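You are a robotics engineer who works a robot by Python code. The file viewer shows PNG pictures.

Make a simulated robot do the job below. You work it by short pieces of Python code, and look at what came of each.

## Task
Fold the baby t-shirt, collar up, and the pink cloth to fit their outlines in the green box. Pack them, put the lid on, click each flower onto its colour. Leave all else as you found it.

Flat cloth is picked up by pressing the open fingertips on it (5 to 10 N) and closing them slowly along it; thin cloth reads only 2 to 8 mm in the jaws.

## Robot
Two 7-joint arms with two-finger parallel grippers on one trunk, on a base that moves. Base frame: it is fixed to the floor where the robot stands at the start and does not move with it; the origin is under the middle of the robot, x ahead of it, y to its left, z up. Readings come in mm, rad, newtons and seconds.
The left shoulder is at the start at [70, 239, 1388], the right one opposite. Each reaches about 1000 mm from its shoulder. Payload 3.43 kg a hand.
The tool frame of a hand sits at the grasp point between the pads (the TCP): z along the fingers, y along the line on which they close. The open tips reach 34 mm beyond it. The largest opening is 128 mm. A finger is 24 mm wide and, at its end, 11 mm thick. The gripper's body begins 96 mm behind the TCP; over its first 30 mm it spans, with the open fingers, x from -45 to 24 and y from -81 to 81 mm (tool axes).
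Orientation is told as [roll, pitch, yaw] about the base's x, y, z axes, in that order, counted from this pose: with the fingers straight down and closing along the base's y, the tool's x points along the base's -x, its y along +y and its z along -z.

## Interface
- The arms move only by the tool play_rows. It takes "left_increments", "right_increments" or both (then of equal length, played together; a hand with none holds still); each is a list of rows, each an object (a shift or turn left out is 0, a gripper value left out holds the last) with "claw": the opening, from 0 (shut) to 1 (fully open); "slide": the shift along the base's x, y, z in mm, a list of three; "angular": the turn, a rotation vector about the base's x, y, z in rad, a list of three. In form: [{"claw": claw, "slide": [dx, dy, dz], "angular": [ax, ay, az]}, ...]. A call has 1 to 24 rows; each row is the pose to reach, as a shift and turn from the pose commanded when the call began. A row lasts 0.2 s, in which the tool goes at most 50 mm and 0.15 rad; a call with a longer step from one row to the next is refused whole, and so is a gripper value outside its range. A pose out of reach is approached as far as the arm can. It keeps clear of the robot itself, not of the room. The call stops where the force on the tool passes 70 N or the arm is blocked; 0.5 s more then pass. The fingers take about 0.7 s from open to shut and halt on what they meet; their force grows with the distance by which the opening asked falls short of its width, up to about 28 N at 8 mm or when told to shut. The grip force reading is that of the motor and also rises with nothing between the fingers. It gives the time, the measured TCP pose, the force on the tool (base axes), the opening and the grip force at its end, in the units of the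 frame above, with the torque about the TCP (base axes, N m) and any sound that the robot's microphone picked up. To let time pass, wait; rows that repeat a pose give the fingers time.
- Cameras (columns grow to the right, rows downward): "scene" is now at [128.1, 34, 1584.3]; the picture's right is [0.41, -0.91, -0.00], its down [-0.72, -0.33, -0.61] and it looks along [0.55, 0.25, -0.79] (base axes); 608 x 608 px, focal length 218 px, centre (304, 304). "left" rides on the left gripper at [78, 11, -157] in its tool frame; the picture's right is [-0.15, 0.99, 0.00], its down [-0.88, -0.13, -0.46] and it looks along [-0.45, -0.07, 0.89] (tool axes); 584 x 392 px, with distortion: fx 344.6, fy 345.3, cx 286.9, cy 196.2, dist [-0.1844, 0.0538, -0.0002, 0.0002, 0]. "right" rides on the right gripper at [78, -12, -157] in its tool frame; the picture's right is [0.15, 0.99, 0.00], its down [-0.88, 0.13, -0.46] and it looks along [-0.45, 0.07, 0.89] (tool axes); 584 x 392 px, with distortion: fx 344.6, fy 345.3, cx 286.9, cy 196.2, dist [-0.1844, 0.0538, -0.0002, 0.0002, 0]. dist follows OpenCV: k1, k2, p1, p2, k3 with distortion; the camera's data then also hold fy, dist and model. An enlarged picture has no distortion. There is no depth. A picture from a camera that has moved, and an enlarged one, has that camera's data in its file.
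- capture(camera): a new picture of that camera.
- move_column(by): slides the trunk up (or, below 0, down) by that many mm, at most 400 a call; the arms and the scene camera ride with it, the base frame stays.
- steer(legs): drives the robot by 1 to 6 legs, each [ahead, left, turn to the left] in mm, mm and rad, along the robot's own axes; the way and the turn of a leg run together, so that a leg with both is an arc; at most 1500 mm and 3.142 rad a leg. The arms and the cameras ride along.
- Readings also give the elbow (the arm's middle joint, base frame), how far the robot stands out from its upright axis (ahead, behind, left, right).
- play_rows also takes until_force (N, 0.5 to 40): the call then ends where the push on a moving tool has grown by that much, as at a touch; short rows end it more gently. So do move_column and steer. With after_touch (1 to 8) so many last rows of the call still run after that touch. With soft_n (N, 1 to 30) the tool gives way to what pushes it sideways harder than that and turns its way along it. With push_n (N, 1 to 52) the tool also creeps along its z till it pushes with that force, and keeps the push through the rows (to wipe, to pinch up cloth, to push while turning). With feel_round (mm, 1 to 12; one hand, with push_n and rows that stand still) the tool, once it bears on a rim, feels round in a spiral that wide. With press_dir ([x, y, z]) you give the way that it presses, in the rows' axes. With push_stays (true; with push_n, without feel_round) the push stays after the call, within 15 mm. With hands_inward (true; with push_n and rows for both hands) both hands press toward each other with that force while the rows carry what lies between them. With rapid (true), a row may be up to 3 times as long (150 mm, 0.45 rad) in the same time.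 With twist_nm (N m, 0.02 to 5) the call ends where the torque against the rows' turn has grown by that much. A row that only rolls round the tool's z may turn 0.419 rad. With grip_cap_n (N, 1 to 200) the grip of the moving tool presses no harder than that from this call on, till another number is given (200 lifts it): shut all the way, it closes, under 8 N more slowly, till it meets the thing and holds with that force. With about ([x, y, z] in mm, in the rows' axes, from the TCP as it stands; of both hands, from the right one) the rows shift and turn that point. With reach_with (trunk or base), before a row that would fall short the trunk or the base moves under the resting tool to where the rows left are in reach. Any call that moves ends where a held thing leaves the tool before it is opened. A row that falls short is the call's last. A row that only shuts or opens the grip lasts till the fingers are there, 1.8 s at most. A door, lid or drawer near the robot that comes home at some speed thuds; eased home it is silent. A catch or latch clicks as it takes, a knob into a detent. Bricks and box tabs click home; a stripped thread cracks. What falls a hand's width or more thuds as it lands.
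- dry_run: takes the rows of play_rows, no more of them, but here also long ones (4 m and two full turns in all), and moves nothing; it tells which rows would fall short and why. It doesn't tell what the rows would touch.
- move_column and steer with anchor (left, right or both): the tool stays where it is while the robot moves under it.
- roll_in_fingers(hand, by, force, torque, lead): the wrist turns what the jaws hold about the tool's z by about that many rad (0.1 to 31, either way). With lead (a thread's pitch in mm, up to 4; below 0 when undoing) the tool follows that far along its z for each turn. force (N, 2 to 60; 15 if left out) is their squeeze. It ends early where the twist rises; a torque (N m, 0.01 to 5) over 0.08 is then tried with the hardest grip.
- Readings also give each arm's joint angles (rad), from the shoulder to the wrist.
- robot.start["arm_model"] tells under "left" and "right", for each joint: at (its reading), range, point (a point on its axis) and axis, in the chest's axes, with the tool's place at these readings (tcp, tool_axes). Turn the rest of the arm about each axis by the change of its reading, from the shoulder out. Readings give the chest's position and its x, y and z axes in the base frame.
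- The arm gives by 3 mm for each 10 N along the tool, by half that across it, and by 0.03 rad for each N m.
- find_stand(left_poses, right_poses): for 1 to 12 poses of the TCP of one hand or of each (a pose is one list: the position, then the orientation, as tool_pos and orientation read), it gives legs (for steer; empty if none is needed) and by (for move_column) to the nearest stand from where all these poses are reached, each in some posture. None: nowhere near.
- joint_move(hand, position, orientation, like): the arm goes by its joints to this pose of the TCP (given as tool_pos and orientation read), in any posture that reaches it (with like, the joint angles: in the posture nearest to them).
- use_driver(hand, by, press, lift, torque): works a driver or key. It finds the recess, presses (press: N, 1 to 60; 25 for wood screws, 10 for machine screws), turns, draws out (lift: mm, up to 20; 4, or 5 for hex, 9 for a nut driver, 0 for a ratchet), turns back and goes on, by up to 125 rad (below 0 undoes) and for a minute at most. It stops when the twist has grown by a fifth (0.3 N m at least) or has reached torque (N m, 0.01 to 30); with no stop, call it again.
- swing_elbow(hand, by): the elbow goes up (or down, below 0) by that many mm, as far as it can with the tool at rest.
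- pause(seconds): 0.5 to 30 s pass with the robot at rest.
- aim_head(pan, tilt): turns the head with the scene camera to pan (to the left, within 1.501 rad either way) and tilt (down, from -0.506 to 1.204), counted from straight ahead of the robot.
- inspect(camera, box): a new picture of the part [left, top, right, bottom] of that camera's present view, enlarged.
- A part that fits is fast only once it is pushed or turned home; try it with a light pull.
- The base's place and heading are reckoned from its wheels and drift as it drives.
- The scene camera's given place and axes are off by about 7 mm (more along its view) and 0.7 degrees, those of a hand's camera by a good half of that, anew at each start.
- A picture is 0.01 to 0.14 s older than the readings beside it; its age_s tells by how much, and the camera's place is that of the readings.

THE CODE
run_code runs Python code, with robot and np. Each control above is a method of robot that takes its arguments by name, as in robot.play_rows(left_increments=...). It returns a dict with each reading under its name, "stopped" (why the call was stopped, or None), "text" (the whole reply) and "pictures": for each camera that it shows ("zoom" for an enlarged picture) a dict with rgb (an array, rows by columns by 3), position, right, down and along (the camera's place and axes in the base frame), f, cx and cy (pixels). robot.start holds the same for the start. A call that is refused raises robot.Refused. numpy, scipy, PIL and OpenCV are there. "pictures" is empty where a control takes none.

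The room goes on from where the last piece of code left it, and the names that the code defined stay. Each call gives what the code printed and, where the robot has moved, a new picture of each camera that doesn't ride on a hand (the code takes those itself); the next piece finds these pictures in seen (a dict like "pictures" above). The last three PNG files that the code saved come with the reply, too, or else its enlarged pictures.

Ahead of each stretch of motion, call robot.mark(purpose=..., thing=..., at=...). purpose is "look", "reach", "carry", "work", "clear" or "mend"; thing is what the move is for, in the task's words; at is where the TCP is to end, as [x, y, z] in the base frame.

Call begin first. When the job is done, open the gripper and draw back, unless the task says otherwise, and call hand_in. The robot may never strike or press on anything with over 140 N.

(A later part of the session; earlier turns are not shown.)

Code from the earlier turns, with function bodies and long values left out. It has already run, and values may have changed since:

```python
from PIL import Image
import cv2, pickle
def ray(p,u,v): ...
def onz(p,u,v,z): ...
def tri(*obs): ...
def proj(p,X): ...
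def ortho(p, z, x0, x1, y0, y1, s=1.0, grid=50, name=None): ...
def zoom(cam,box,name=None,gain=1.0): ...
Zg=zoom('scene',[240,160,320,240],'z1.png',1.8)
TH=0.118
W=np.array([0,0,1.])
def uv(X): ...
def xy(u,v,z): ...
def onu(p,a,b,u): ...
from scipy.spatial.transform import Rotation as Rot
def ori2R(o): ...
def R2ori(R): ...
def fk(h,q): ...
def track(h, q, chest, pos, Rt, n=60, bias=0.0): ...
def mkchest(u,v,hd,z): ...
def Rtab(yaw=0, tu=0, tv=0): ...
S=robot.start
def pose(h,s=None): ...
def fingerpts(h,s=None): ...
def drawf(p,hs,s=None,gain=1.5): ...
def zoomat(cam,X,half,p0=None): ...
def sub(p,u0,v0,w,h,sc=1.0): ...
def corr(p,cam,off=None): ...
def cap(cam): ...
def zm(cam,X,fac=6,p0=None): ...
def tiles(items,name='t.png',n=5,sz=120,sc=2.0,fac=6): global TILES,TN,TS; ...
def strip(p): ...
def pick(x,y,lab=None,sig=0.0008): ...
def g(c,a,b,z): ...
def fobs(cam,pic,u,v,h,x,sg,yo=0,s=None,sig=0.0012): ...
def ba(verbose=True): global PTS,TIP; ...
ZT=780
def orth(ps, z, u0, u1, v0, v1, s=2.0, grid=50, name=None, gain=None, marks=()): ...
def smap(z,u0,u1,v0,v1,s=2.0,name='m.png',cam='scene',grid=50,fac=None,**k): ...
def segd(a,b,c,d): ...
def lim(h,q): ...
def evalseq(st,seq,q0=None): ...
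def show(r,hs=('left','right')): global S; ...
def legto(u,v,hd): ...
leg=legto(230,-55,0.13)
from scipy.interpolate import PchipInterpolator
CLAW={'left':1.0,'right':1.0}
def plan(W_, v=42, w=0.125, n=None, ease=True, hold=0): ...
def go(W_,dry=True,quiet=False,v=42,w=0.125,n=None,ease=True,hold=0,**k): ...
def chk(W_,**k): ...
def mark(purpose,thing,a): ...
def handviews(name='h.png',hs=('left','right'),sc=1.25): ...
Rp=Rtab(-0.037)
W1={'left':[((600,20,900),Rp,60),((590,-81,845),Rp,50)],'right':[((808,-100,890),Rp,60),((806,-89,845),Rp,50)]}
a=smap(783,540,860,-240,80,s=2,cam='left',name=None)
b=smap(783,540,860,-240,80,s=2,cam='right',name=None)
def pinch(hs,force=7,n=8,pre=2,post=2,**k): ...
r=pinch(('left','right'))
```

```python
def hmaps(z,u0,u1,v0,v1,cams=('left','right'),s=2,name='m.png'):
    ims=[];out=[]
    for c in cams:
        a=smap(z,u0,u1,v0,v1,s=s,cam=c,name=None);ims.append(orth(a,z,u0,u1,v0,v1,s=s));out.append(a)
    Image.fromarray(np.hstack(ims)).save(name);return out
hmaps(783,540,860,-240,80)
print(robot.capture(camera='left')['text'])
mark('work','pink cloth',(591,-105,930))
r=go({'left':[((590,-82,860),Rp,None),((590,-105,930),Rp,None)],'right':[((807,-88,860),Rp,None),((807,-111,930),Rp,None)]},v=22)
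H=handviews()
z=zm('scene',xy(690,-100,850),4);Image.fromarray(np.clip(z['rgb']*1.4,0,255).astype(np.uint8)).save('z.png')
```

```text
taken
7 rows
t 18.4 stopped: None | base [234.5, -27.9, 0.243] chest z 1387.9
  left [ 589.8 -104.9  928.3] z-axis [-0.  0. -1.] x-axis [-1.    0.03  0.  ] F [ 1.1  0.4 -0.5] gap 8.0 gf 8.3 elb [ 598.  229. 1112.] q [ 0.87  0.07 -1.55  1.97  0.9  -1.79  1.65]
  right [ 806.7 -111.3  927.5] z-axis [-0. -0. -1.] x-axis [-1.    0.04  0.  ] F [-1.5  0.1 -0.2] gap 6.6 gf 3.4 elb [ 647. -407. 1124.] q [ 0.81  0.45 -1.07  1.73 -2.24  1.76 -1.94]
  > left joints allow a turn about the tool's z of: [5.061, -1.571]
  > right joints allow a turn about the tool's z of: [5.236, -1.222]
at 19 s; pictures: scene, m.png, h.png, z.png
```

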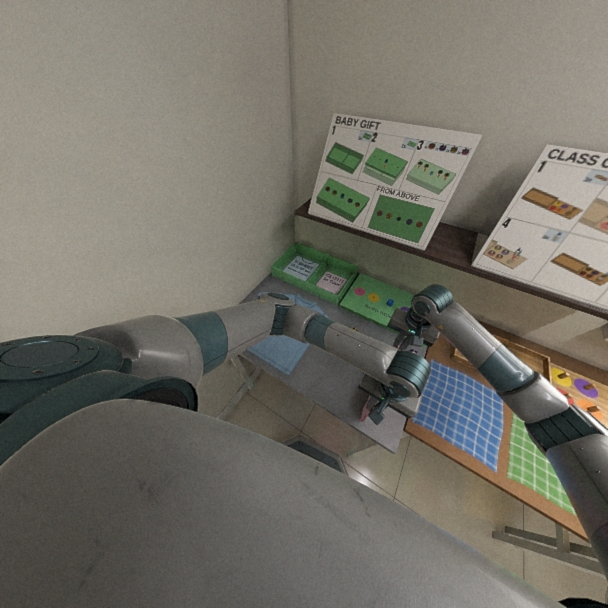

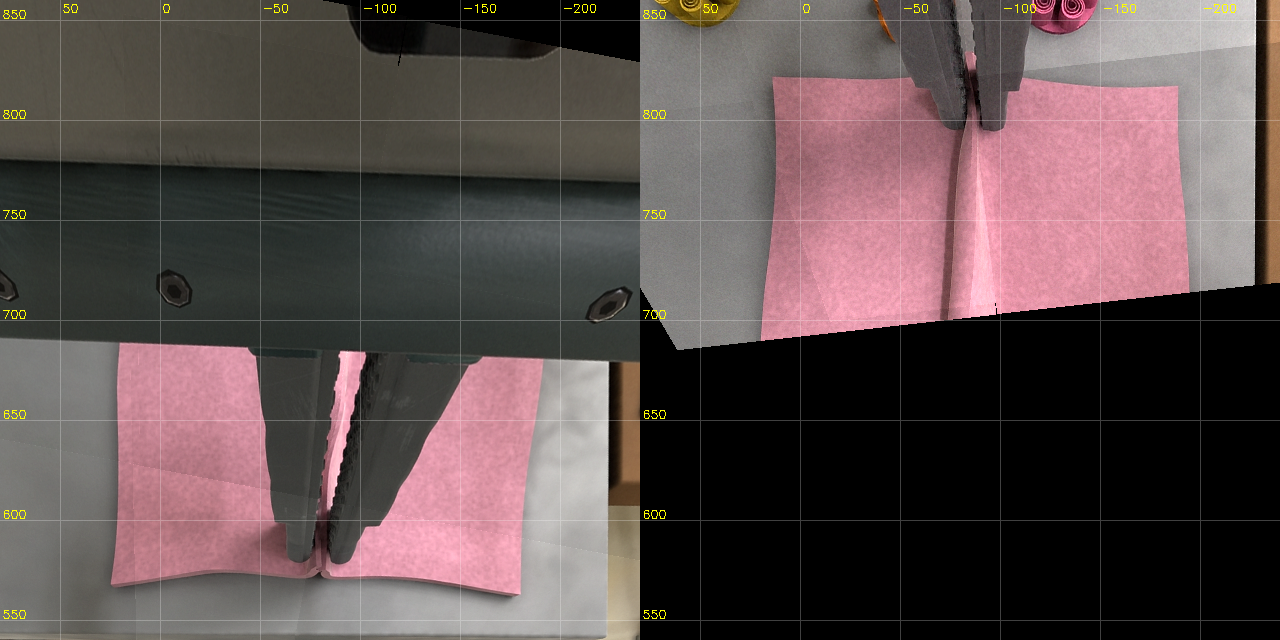

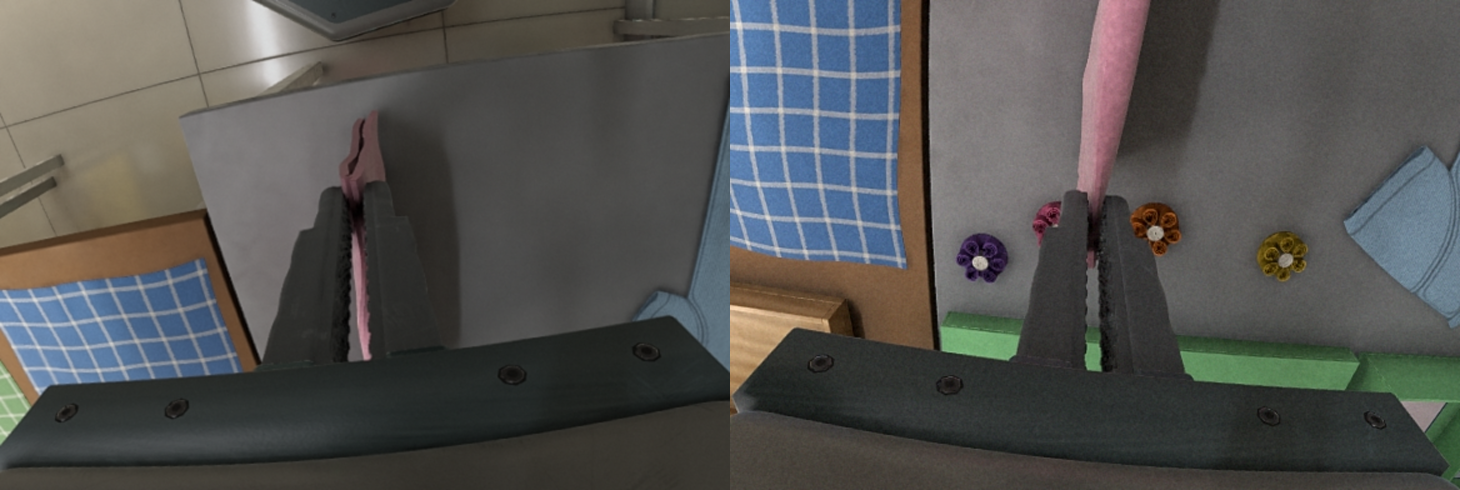

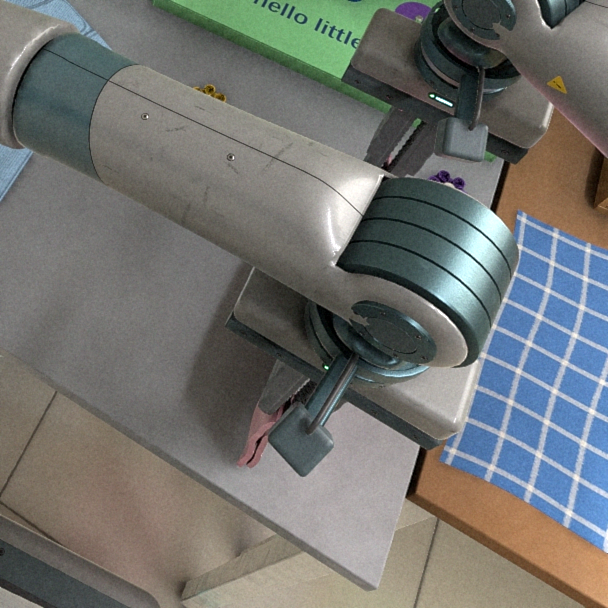

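```python
def tipw(u,v,h,R,g=None):
    return (uv(xy(u,v,ZT+h)-34*R[:,2]),R,g)
def Rl(yaw,tv=0,tu=0):
    # yaw, then lean about the hand's own horizontal axes: fingers toward own left by tv, toward own ahead by tu
    return Rot.from_euler('z',yaw).as_matrix()@Rtab(0,tu,tv)
path=[(-96,100,0.05),(-58,76,0.2),(-18,44,0.38),(12,20,0.5),(22,12,0.55)]
Wl={'left':[tipw(590,v_+2,h,Rl(-0.015,-t)) for v_,h,t in path],'right':[tipw(807,v_-2,h,Rl(-0.015,-t)) for v_,h,t in path]}
chk(Wl,v=20,w=0.08)
mark('work','pink cloth',Wl['left'][-1][0])
r=go(Wl,v=20,w=0.08)
H=handviews()
z=zm('scene',xy(690,-20,800),5);Image.fromarray(np.clip(z['rgb']*1.4,0,255).astype(np.uint8)).save('z.png')
```

```text
11 rows every row is in reach
11 rows
t 24.3 stopped: None | base [234.5, -27.9, 0.243] chest z 1387.9
  left [589.9  42.3 820.8] z-axis [-0.01 -0.53 -0.85] x-axis [-1.    0.02  0.  ] F [-0.5  1.1  0.7] gap 8.0 gf 7.6 elb [ 452.  462. 1109.] q [ 0.64  0.69 -1.48  1.97  0.96 -0.88  1.07]
  right [807.5  37.7 820.7] z-axis [-0.01 -0.52 -0.85] x-axis [-1.    0.02 -0.  ] F [0.  2.1 0.9] gap 6.6 gf 4.0 elb [ 642. -107. 1154.] q [ 0.95 -0.26 -1.53  0.65 -2.34  1.73 -1.99]
  > left joints allow a turn about the tool's z of: [5.411, -2.967]
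  > right joints allow a turn about the tool's z of: [5.061, -1.047]
at 24 s; pictures: scene, h.png, z.png
```

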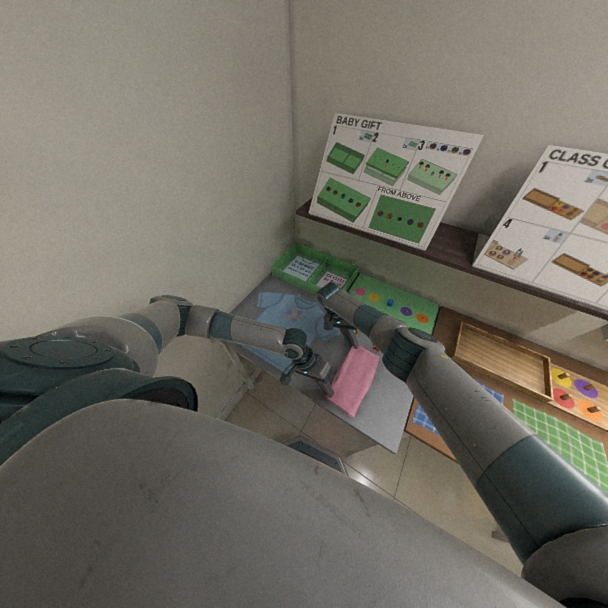

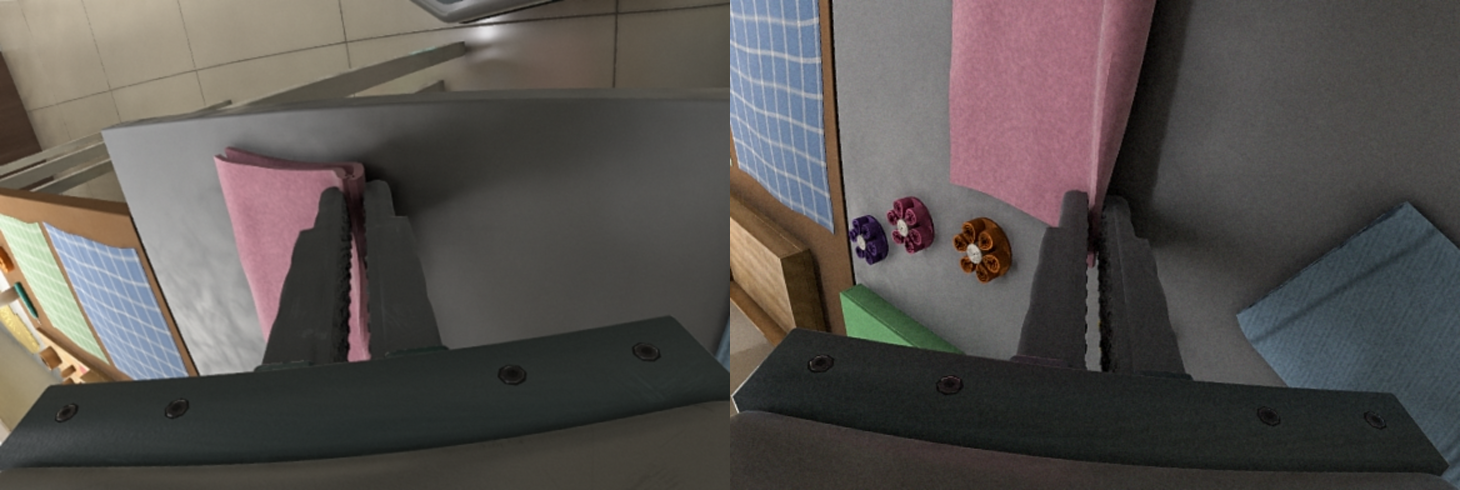

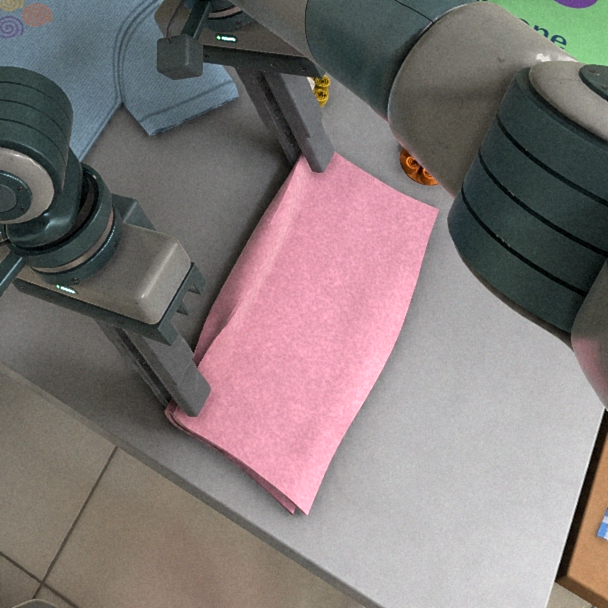

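```python
def back(h,d,up=0,g=None):
    p,R=pose(h);return (uv(p-d*R[:,2]+up*W),None,g)
mark('clear','pink cloth',back('left',45)[0])
r=go({h:[back(h,0,2,20),back(h,2,2,22),back(h,45,2,26)] for h in ('left','right')},v=14,n=7,ease=False)
z=zm('scene',xy(690,-20,800),5);Image.fromarray(np.clip(z['rgb']*1.4,0,255).astype(np.uint8)).save('z.png')
Rq=Rtab(-np.pi/2)
W2={'left':[((600,50,885),Rl(-0.35,-0.3),40),((690,-15,865),Rq,50)],'right':[((815,10,895),Rl(0,-0.3),40),((810,-270,920),Rtab(0),50)]}
chk(W2)
mark('reach','pink cloth',(690,-15,865))
r=go(W2)
a=smap(786,540,860,-160,120,s=2,cam='left',name=None);b=smap(786,540,860,-160,120,s=2,cam='scene',name=None)
Image.fromarray(np.hstack([orth(a,786,540,860,-160,120),orth(b,786,540,860,-160,120)])).save('m.png')
H=handviews()
```

```text
7 rows
t 26.2 stopped: None | base [234.5, -27.9, 0.243] chest z 1387.8
  left [589.9  65.4 860.7] z-axis [-0.   -0.53 -0.85] x-axis [-1.    0.02 -0.01] F [-2.2  1.   0.3] gap 25.9 gf 0.0 elb [ 446.  487. 1133.] q [ 0.68  0.77 -1.45  2.07  1.   -0.93  1.09]
  right [807.9  61.5 861. ] z-axis [-0.01 -0.53 -0.85] x-axis [-1.    0.02 -0.  ] F [1.6 0.8 0.8] gap 25.5 gf 0.0 elb [ 649.  -96. 1173.] q [ 1.   -0.28 -1.51  0.68 -2.31  1.8  -1.97]
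  > left joints allow a turn about the tool's z of: [5.236, -2.967]
  > right joints allow a turn about the tool's z of: [2.967, -1.047]
15 rows every row is in reach
15 rows
t 30.8 stopped: None | base [234.5, -27.9, 0.243] chest z 1388.7
  left [690.9 -14.5 865.1] z-axis [-0.  0. -1.] x-axis [-0.  1.  0.] F [-0.1  0.4 -0.4] gap 50.8 gf 0.0 elb [ 639.  306. 1201.] q [ 1.13  0.24 -1.82  1.75  1.07 -1.33 -0.05]
  right [ 809.8 -269.7  919.6] z-axis [ 0.  0. -1.] x-axis [-1. -0. -0.] F [-0.2 -0.9  0. ] gap 50.8 gf 0.0 elb [ 610. -545. 1192.] q [ 0.86  0.81 -1.2   1.81 -2.08  1.51 -2.1 ]
  > left joints allow a turn about the tool's z of: [3.142, -4.014]
  > right joints allow a turn about the tool's z of: [5.585, -0.873]
at 31 s; pictures: scene, z.png, m.png, h.png
```

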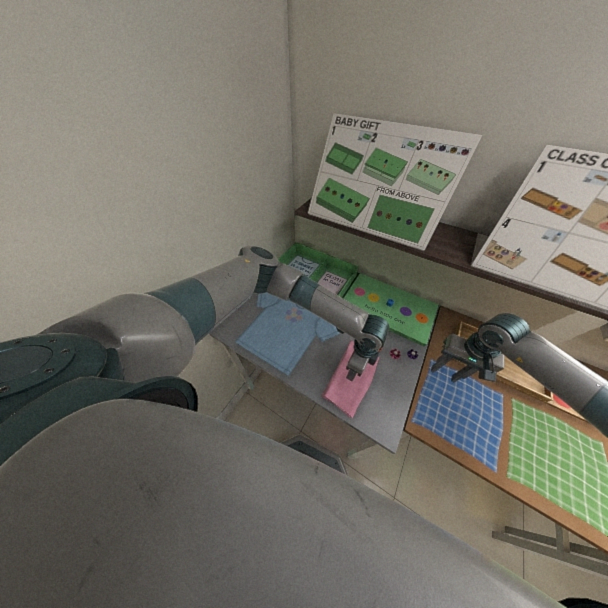

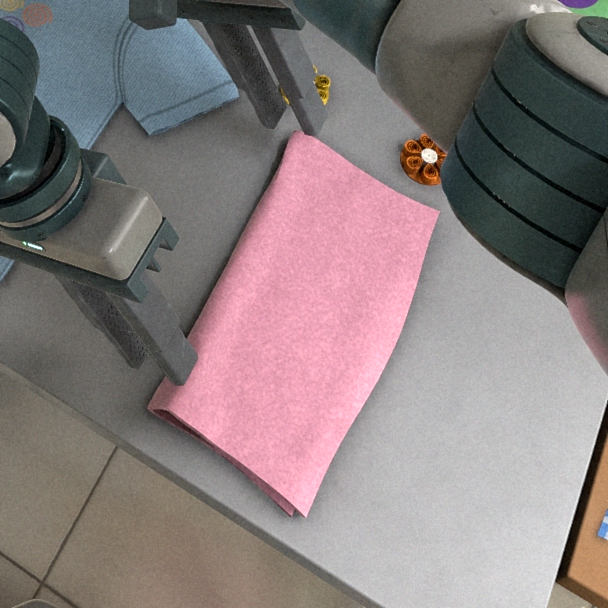

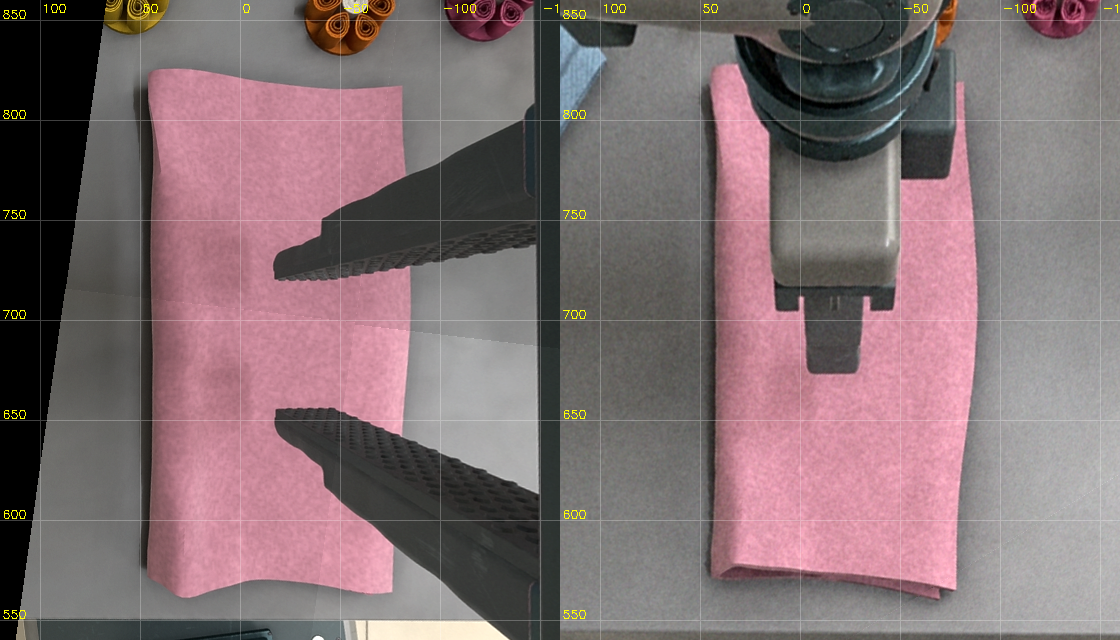

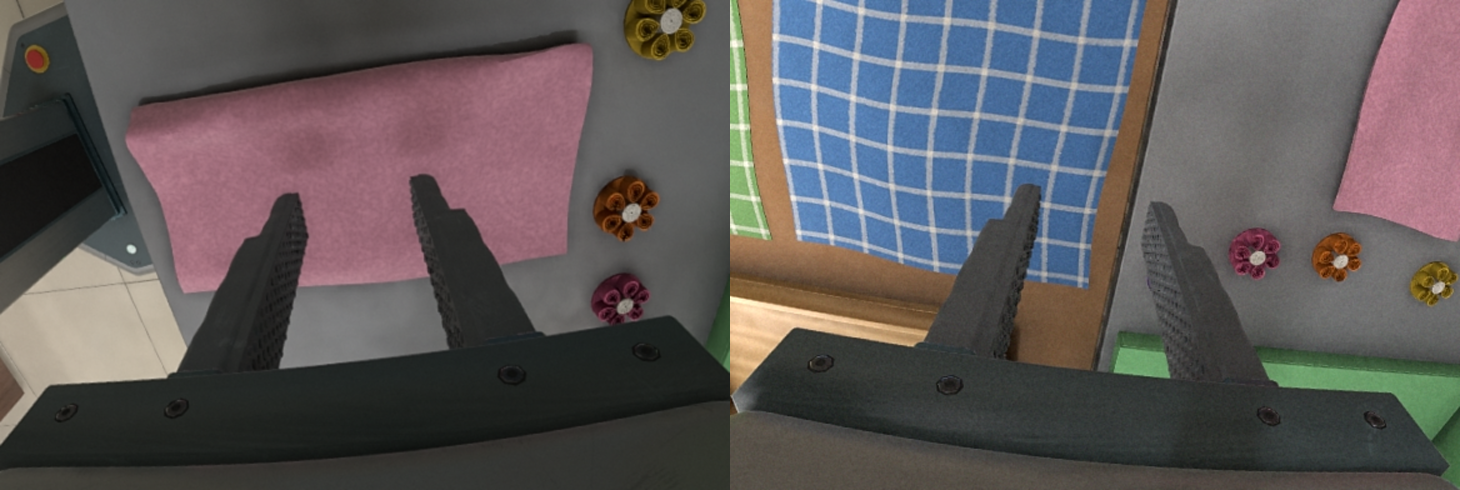

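```python
Rq=Rtab(-np.pi/2-0.02)
mark('reach','pink cloth',(694.5,-19,820))
r=go({'left':[((694.5,-19,828),Rq,56)]},v=22,dry=False)
r=go({'left':[((694.5,-19,814),Rq,56)]},v=6,until_force=4,dry=False)
mark('work','pink cloth',(694.5,-19,819))
r=pinch(('left',),n=5,pre=1,post=1)
a=smap(786,540,860,-160,120,s=2,cam='left',name=None);b=smap(786,540,860,-160,120,s=2,cam='scene',name=None)
Image.fromarray(np.hstack([orth(a,786,540,860,-160,120),orth(b,786,540,860,-160,120)])).save('m.png')
z=zm('left',xy(694,20,795),2.5);Image.fromarray(np.clip(z['rgb']*1.4,0,255).astype(np.uint8)).resize((1168,784)).save('z.png')
```

```text
3 rows
t 31.9 stopped: None | base [234.5, -27.9, 0.243] chest z 1388.7
  left [694.2 -18.9 827.8] z-axis [ 0.  0. -1.] x-axis [0.02 1.   0.  ] F [-0.5  0.3  0.9] gap 54.9 gf 0.0 elb [ 633.  294. 1181.] q [ 1.08  0.21 -1.85  1.66  1.03 -1.27 -0.11]
  > left joints allow a turn about the tool's z of: [3.142, -4.014]
4 rows
t 33.2 stopped: stopped in row 4 (left hand): the force on the tool changed by as much as was asked; the commanded pose now lies on the row's line, as far along as the tool got | base [234.5, -27.9, 0.243] chest z 1388.6
  left [694.4 -19.4 820.7] z-axis [-0.  0. -1.] x-axis [0.02 1.   0.  ] F [-1.2  0.6  3.8] gap 54.9 gf 0.1 elb [ 631.  292. 1177.] q [ 1.07  0.21 -1.85  1.64  1.02 -1.27 -0.12]
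  > left joints allow a turn about the tool's z of: [3.142, -4.014]
  > stopped in row 4 (left hand): the force on the tool changed by as much as was asked; the commanded pose now lies on the row's line, as far along as the tool got
t 36.1 stopped: None | base [234.5, -27.9, 0.243] chest z 1388.7
  left [694.4 -19.6 820.5] z-axis [ 0.  0. -1.] x-axis [0.02 1.   0.  ] F [-1.1  1.2  8.4] gap 9.1 gf 27.5 elb [ 631.  292. 1176.] q [ 1.07  0.21 -1.85  1.64  1.02 -1.27 -0.12]
  > left joints allow a turn about the tool's z of: [3.142, -4.014]
at 36 s; pictures: scene, m.png, z.png
```

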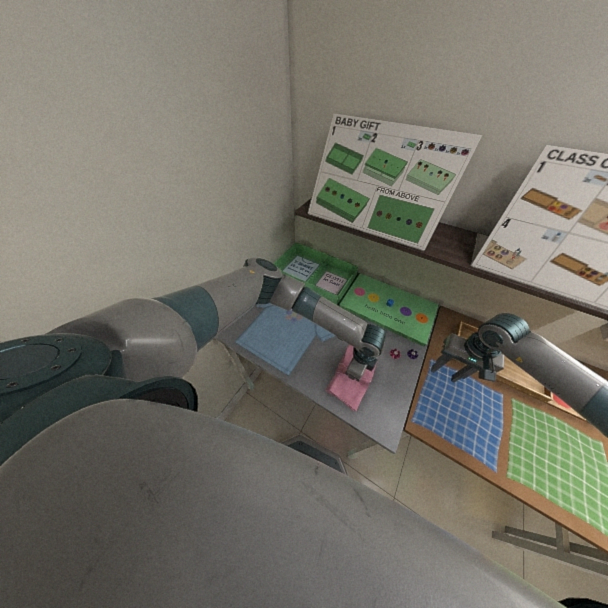

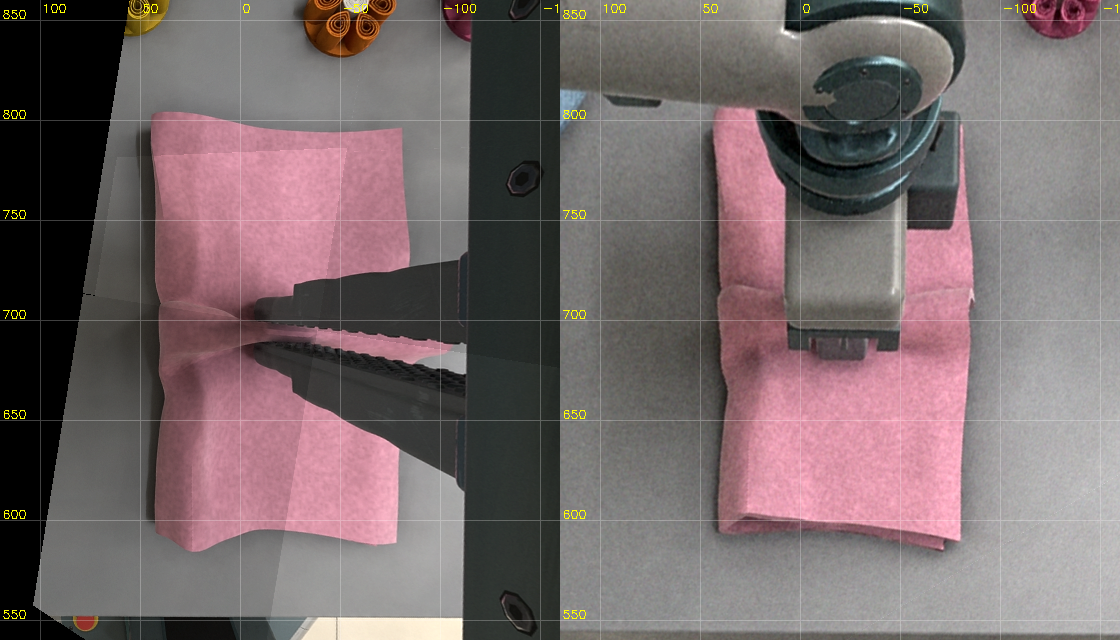

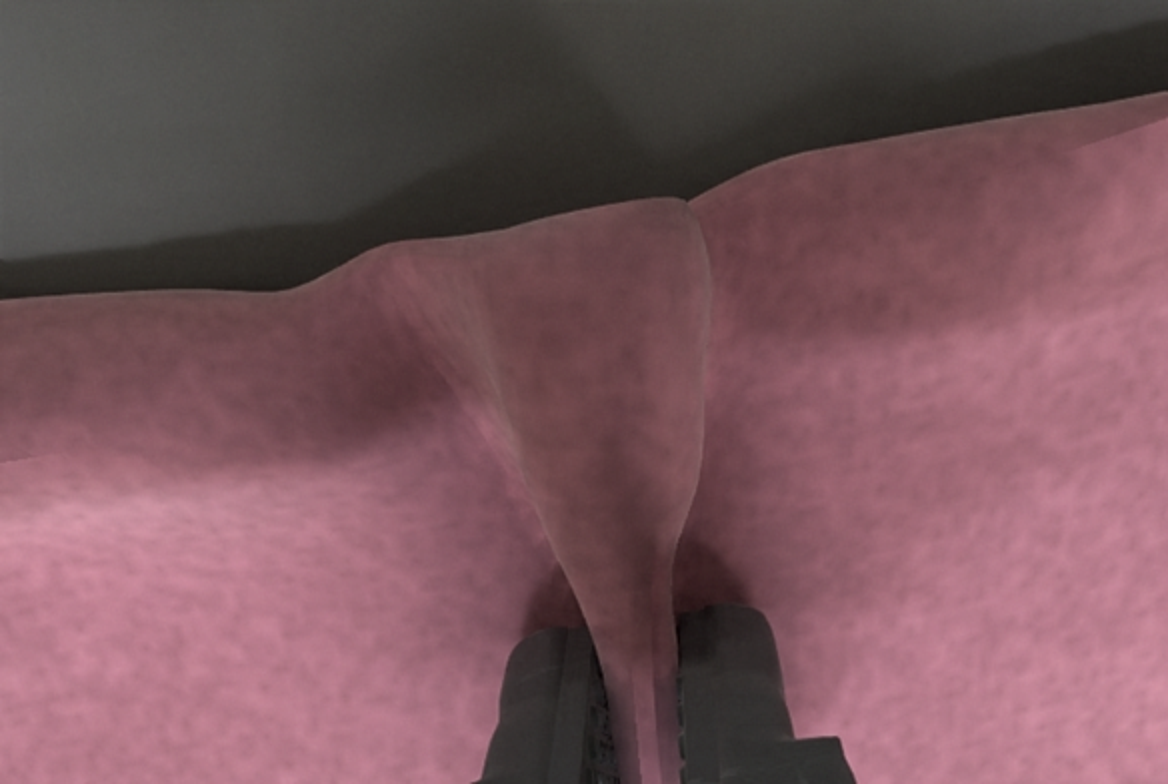

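```python
mark('work','pink cloth',(745,-19,932))
r=go({'left':[((698,-19,865),Rq,None),((745,-19,932),Rq,None)]},v=24)
H=handviews(hs=('left',),sc=1.6)
z=zm('scene',xy(745,-20,850),5);Image.fromarray(np.clip(z['rgb']*1.4,0,255).astype(np.uint8)).save('z.png')
```

```text
7 rows
t 38.0 stopped: None | base [234.5, -27.9, 0.243] chest z 1389.7
  left [744.9 -18.8 930.2] z-axis [-0. -0. -1.] x-axis [ 0.02  1.   -0.  ] F [-0.4 -0.2 -0.3] gap 8.8 gf 28.1 elb [ 659.  303. 1244.] q [ 1.23  0.23 -1.74  1.7   1.2  -1.37 -0.17]
  > left joints allow a turn about the tool's z of: [2.793, -3.665]
at 39 s; pictures: scene, h.png, z.png
```

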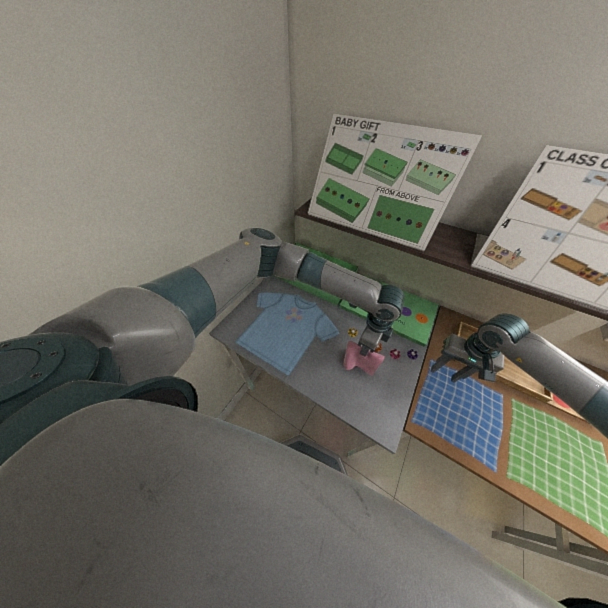

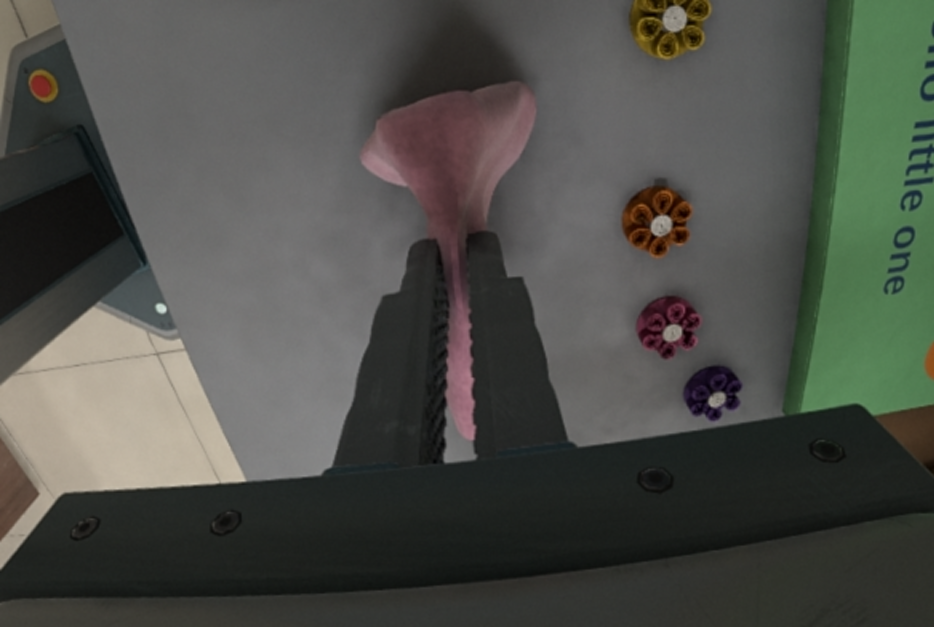

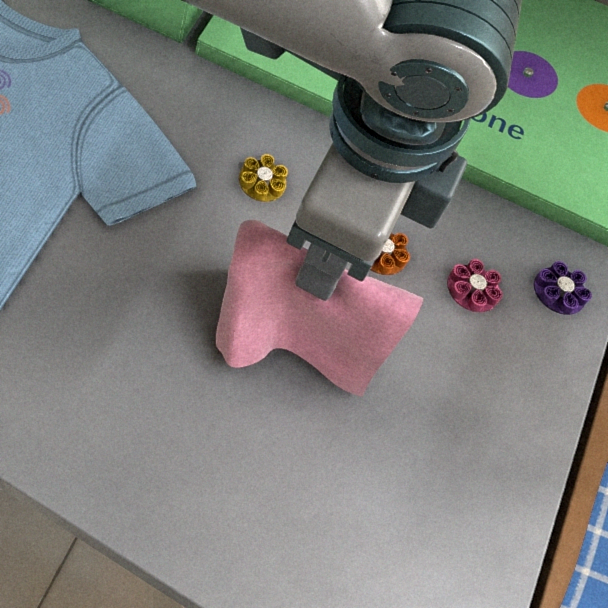

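```python
path=[(736,101,0.05),(700,88,0.18),(660,58,0.35),(628,27,0.5),(612,15,0.55)]
Wl={'left':[tipw(u_,-19,h,Rtab(-np.pi/2-0.02,t)) for u_,h,t in path]}
chk(Wl,v=20,w=0.08)
mark('work','pink cloth',Wl['left'][-1][0])
r=go(Wl,v=20,w=0.08)
H=handviews(hs=('left',),sc=1.6)
z=zm('scene',xy(680,-20,800),5);Image.fromarray(np.clip(z['rgb']*1.4,0,255).astype(np.uint8)).save('z.png')
```

```text
11 rows every row is in reach
11 rows
t 43.9 stopped: None | base [234.5, -27.9, 0.243] chest z 1389.7
  left [593.9 -18.4 823.5] z-axis [ 0.52 -0.   -0.85] x-axis [0.02 1.   0.01] F [ 0.6 -0.7 -1.4] gap 8.4 gf 28.0 elb [ 586.  287. 1113.] q [ 0.9   0.2  -2.12  2.04  0.16 -1.63  0.45]
  > left joints allow a turn about the tool's z of: [4.014, -4.189]
at 45 s; pictures: scene, h.png, z.png
```

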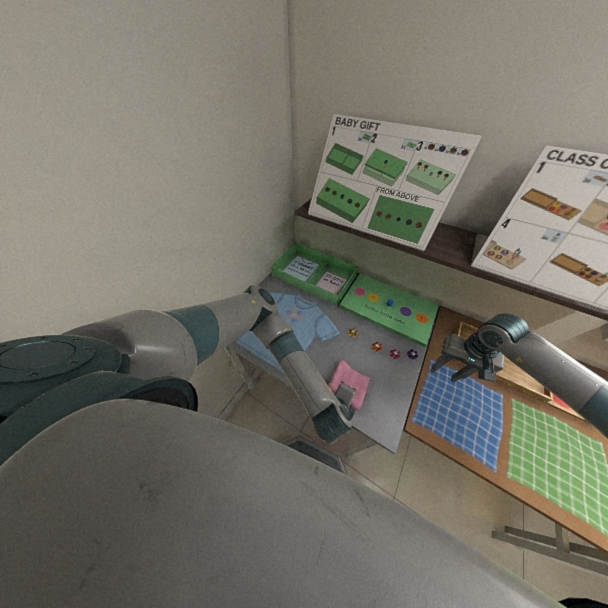

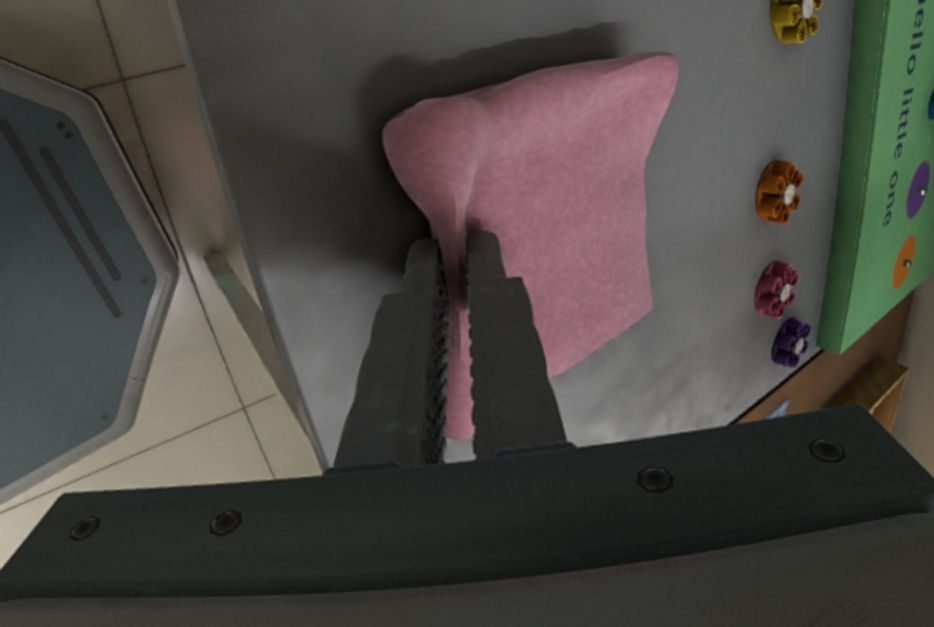

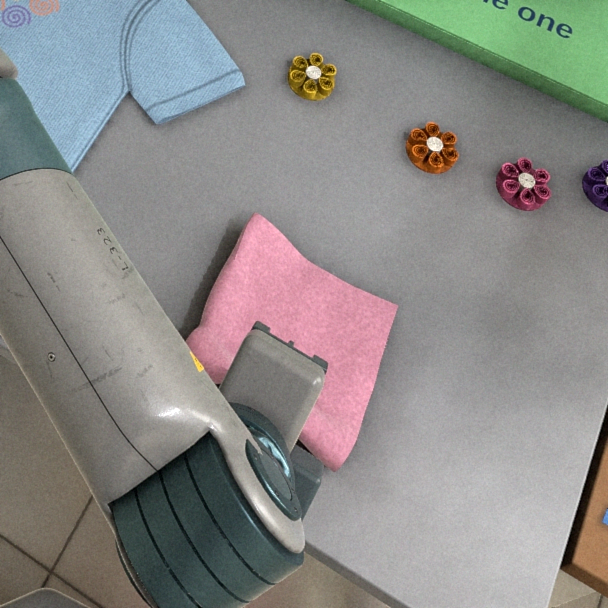

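```python
mark('clear','pink cloth',(575,20,900))
r=go({'left':[back('left',0,1,22),back('left',2,1,25),back('left',40,2,28),((575,20,900),Rtab(-1.35,0.35),40)]},v=20)
a=smap(790,540,800,-140,120,s=2.5,cam='left',name=None);b=smap(790,540,800,-140,120,s=2.5,cam='scene',name=None)
Image.fromarray(np.hstack([orth(a,790,540,800,-140,120,s=2.5),orth(b,790,540,800,-140,120,s=2.5)])).save('m.png')
H=handviews(hs=('left',),sc=1.6)
```

```text
7 rows
t 47.1 stopped: None | base [234.5, -27.9, 0.243] chest z 1388.4
  left [575.5  20.2 900.4] z-axis [ 0.34 -0.   -0.94] x-axis [-0.2   0.98 -0.08] F [ 0.3 -0.8 -1.6] gap 40.6 gf 0.0 elb [ 584.  347. 1138.] q [ 0.95  0.35 -1.9   2.29  0.45 -1.71  0.54]
  > left joints allow a turn about the tool's z of: [4.189, -4.014]
at 47 s; pictures: scene, m.png, h.png
```

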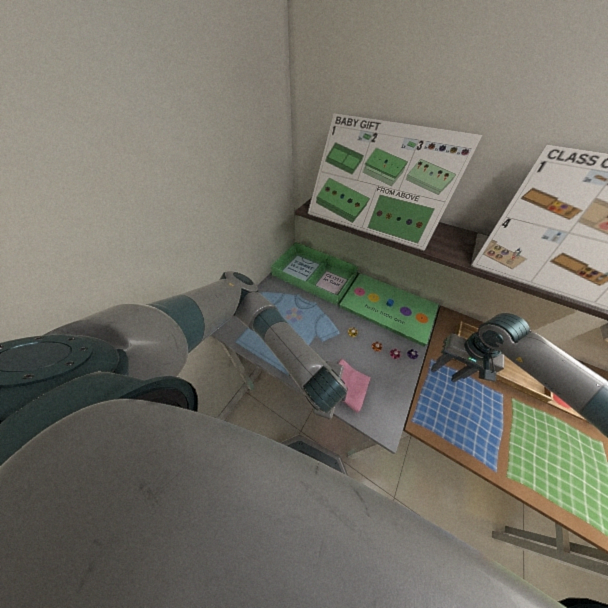

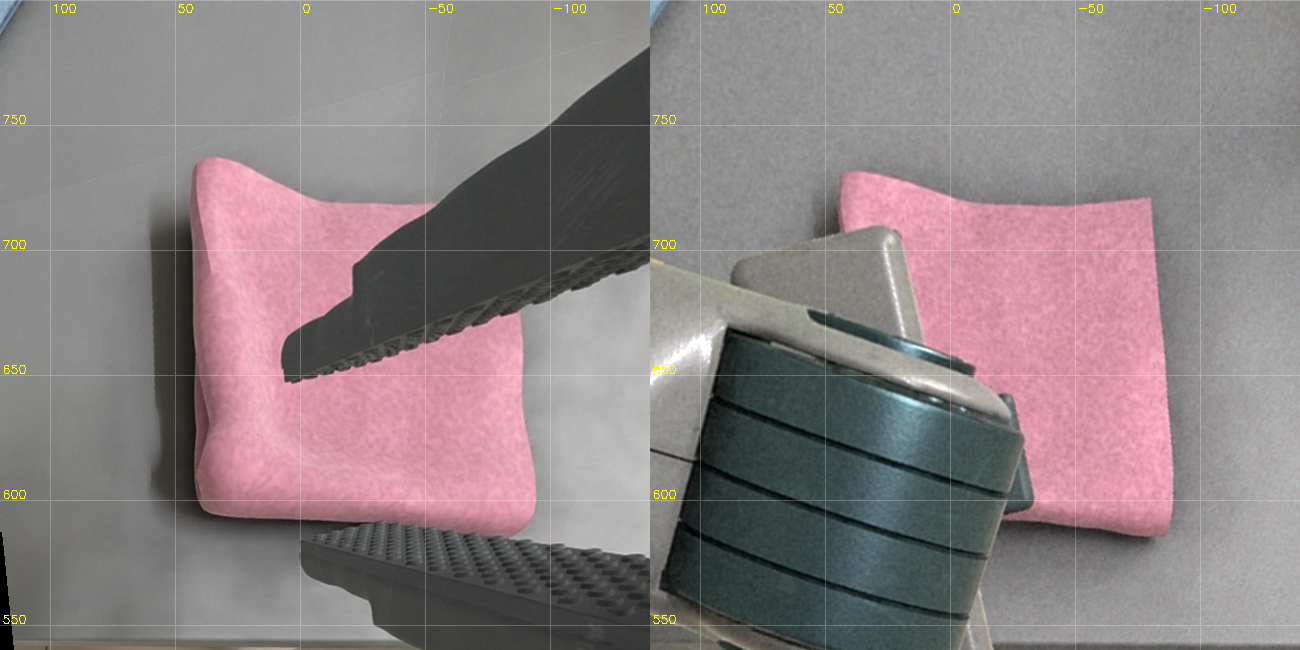

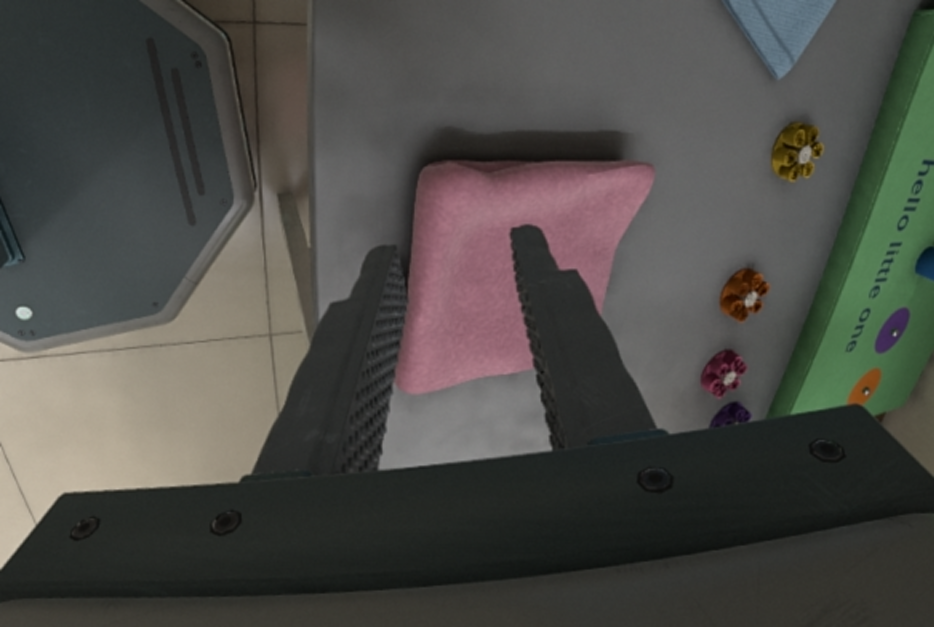

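```python
zz=zm('scene',xy(1005,440,1135),6);Image.fromarray(np.clip(zz['rgb']*1.8,0,255).astype(np.uint8)).save('z.png')
x,y,th=S['robot x, y, heading']
mark('reach','baby t-shirt',(890,244,815))
r=robot.steer(legs=[[0.0,0.0,float(TH+0.87-th)]]);show(r)
zz2=zm('scene',xy(1005,440,1135),6);Image.fromarray(np.hstack([np.clip(zz['rgb']*1.8,0,255).astype(np.uint8),np.clip(zz2['rgb']*1.8,0,255).astype(np.uint8)])).save('z.png')
M2=smap(783,520,1020,-160,620,s=1.6)
```

```text
t 49.3 stopped: None | base [236.7, -30.3, 0.981] chest z 1388.4
  left [432.3 233.  900.3] z-axis [ 0.25  0.23 -0.94] x-axis [-0.81  0.58 -0.08] F [ 0.5  0.  -2.3] gap 40.6 gf 0.1 elb [ 218.  479. 1138.] q [ 0.94  0.35 -1.9   2.29  0.44 -1.71  0.54]
  right [800.9 177.8 919.9] z-axis [ 0.01  0.   -1.  ] x-axis [-0.73 -0.68 -0.  ] F [-0.1 -0.1  0.9] gap 50.8 gf 0.1 elb [ 840. -160. 1191.] q [ 0.86  0.81 -1.2   1.81 -2.07  1.51 -2.1 ]
at 49 s; pictures: scene, z.png, m.png
```

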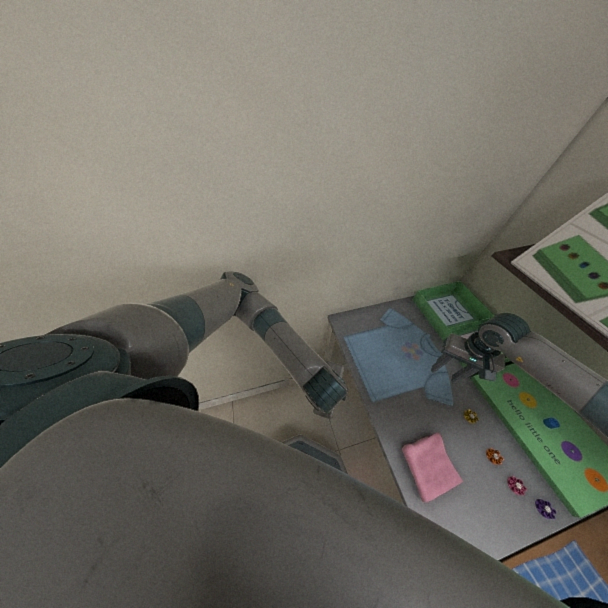

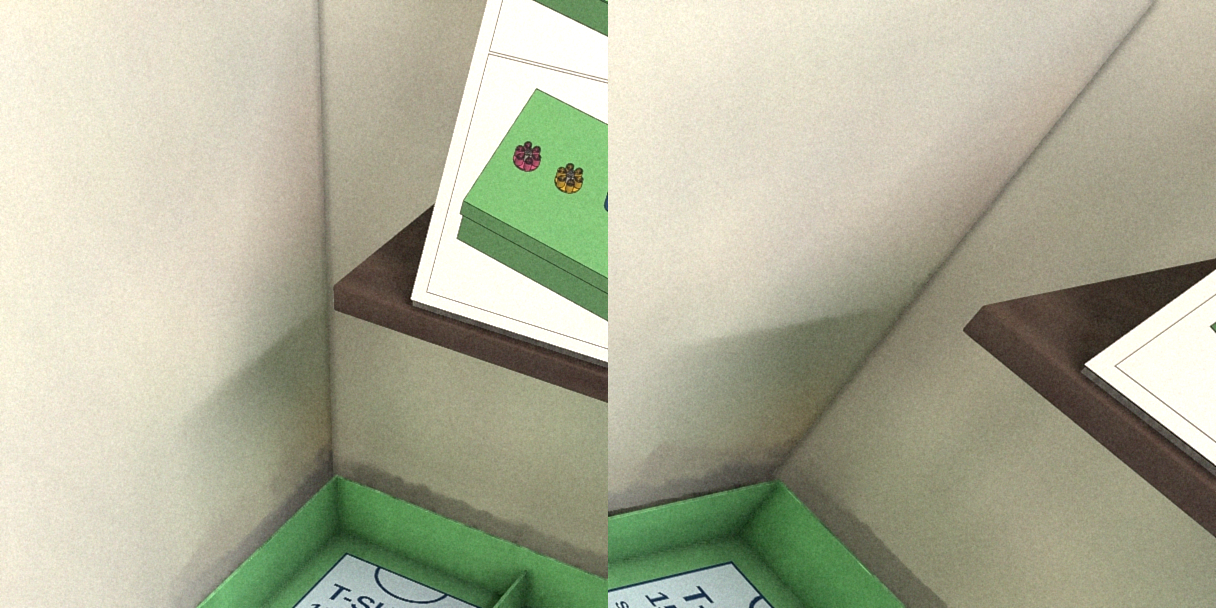

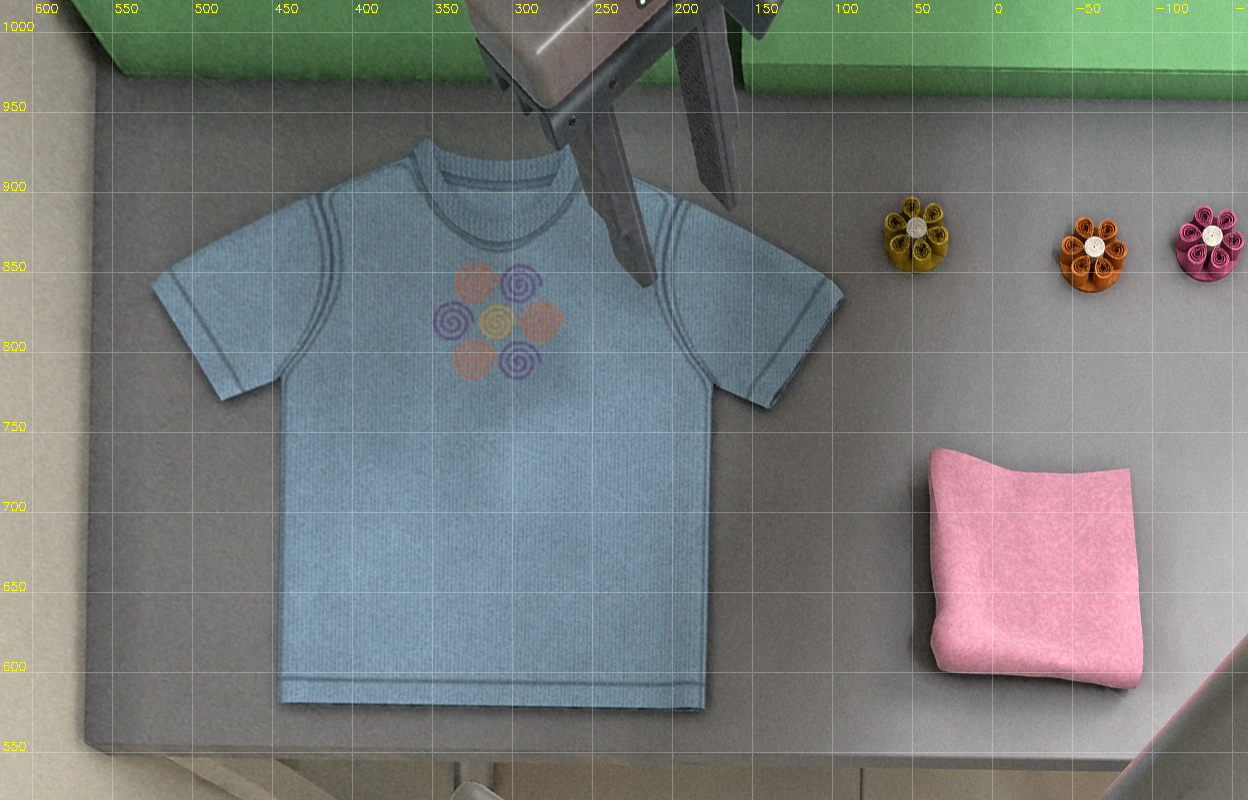

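```python
g0=corr(Zg,'scene');g0['position']=g0['position']+xy(3,-2,0)
print('shelf top',uv(tri((g0,251,223),(zz,335,287))[0]),'bottom',uv(tri((g0,252,251),(zz,334,310))[0]),'box FL rim',uv(tri((g0,234,496),(zz,338,475))[0]))
Rs=Rtab(-0.013)
W3={'left':[((520,245,930),Rtab(-0.35,0.2),50),((598,238,925),Rs,50)],'right':[((850,208,925),Rtab(0.35),50),((890,234,925),Rs,50)]}
chk(W3)
mark('reach','baby t-shirt',(890,234,817))
r=go(W3)
r=robot.move_column(by=-70);show(r)
a=smap(783,540,980,140,400,s=2,cam='left',name=None);b=smap(783,540,980,140,400,s=2,cam='right',name=None)
Image.fromarray(np.hstack([orth(a,783,540,980,70,400),orth(b,783,540,980,70,400)])).save('m.png')
H=handviews()
```

```text
shelf top [1037.78  438.32 1132.97] bottom [1036.51  438.88 1117.38] box FL rim [1232.8   570.22  813.33]
8 rows every row is in reach
8 rows
t 51.5 stopped: None | base [236.7, -30.3, 0.981] chest z 1387.6
  left [598.9 237.3 925.4] z-axis [-0.  0. -1.] x-axis [-1.    0.01  0.  ] F [-0.6  0.9  0.3] gap 50.4 gf 0.1 elb [ 324.  436. 1161.] q [ 1.01  0.1  -1.53  1.72  1.01 -1.63  0.71]
  right [890.6 232.6 925.3] z-axis [ 0. -0. -1.] x-axis [-1.    0.01 -0.  ] F [-0.  -0.4 -0.2] gap 50.8 gf 0.1 elb [ 835. -104. 1189.] q [ 0.92  0.69 -1.08  1.45 -2.06  1.54 -1.62]
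  > left joints allow a turn about the tool's z of: [3.84, -2.618]
  > right joints allow a turn about the tool's z of: [5.061, -1.396]
t 53.1 stopped: None | base [236.7, -30.3, 0.981] chest z 1318.3
  left [598.4 237.3 855.4] z-axis [-0.  0. -1.] x-axis [-1.    0.01  0.  ] F [-0.4  0.1  0.6] gap 50.4 gf 0.1 elb [ 324.  436. 1091.] q [ 1.01  0.1  -1.53  1.72  1.01 -1.63  0.71]
  right [891.2 232.2 855. ] z-axis [ 0.  0. -1.] x-axis [-1.    0.01 -0.  ] F [ 0.4 -0.3  0.8] gap 50.8 gf 0.0 elb [ 834. -104. 1117.] q [ 0.91  0.68 -1.07  1.44 -2.07  1.55 -1.63]
at 53 s; pictures: scene, m.png, h.png
```

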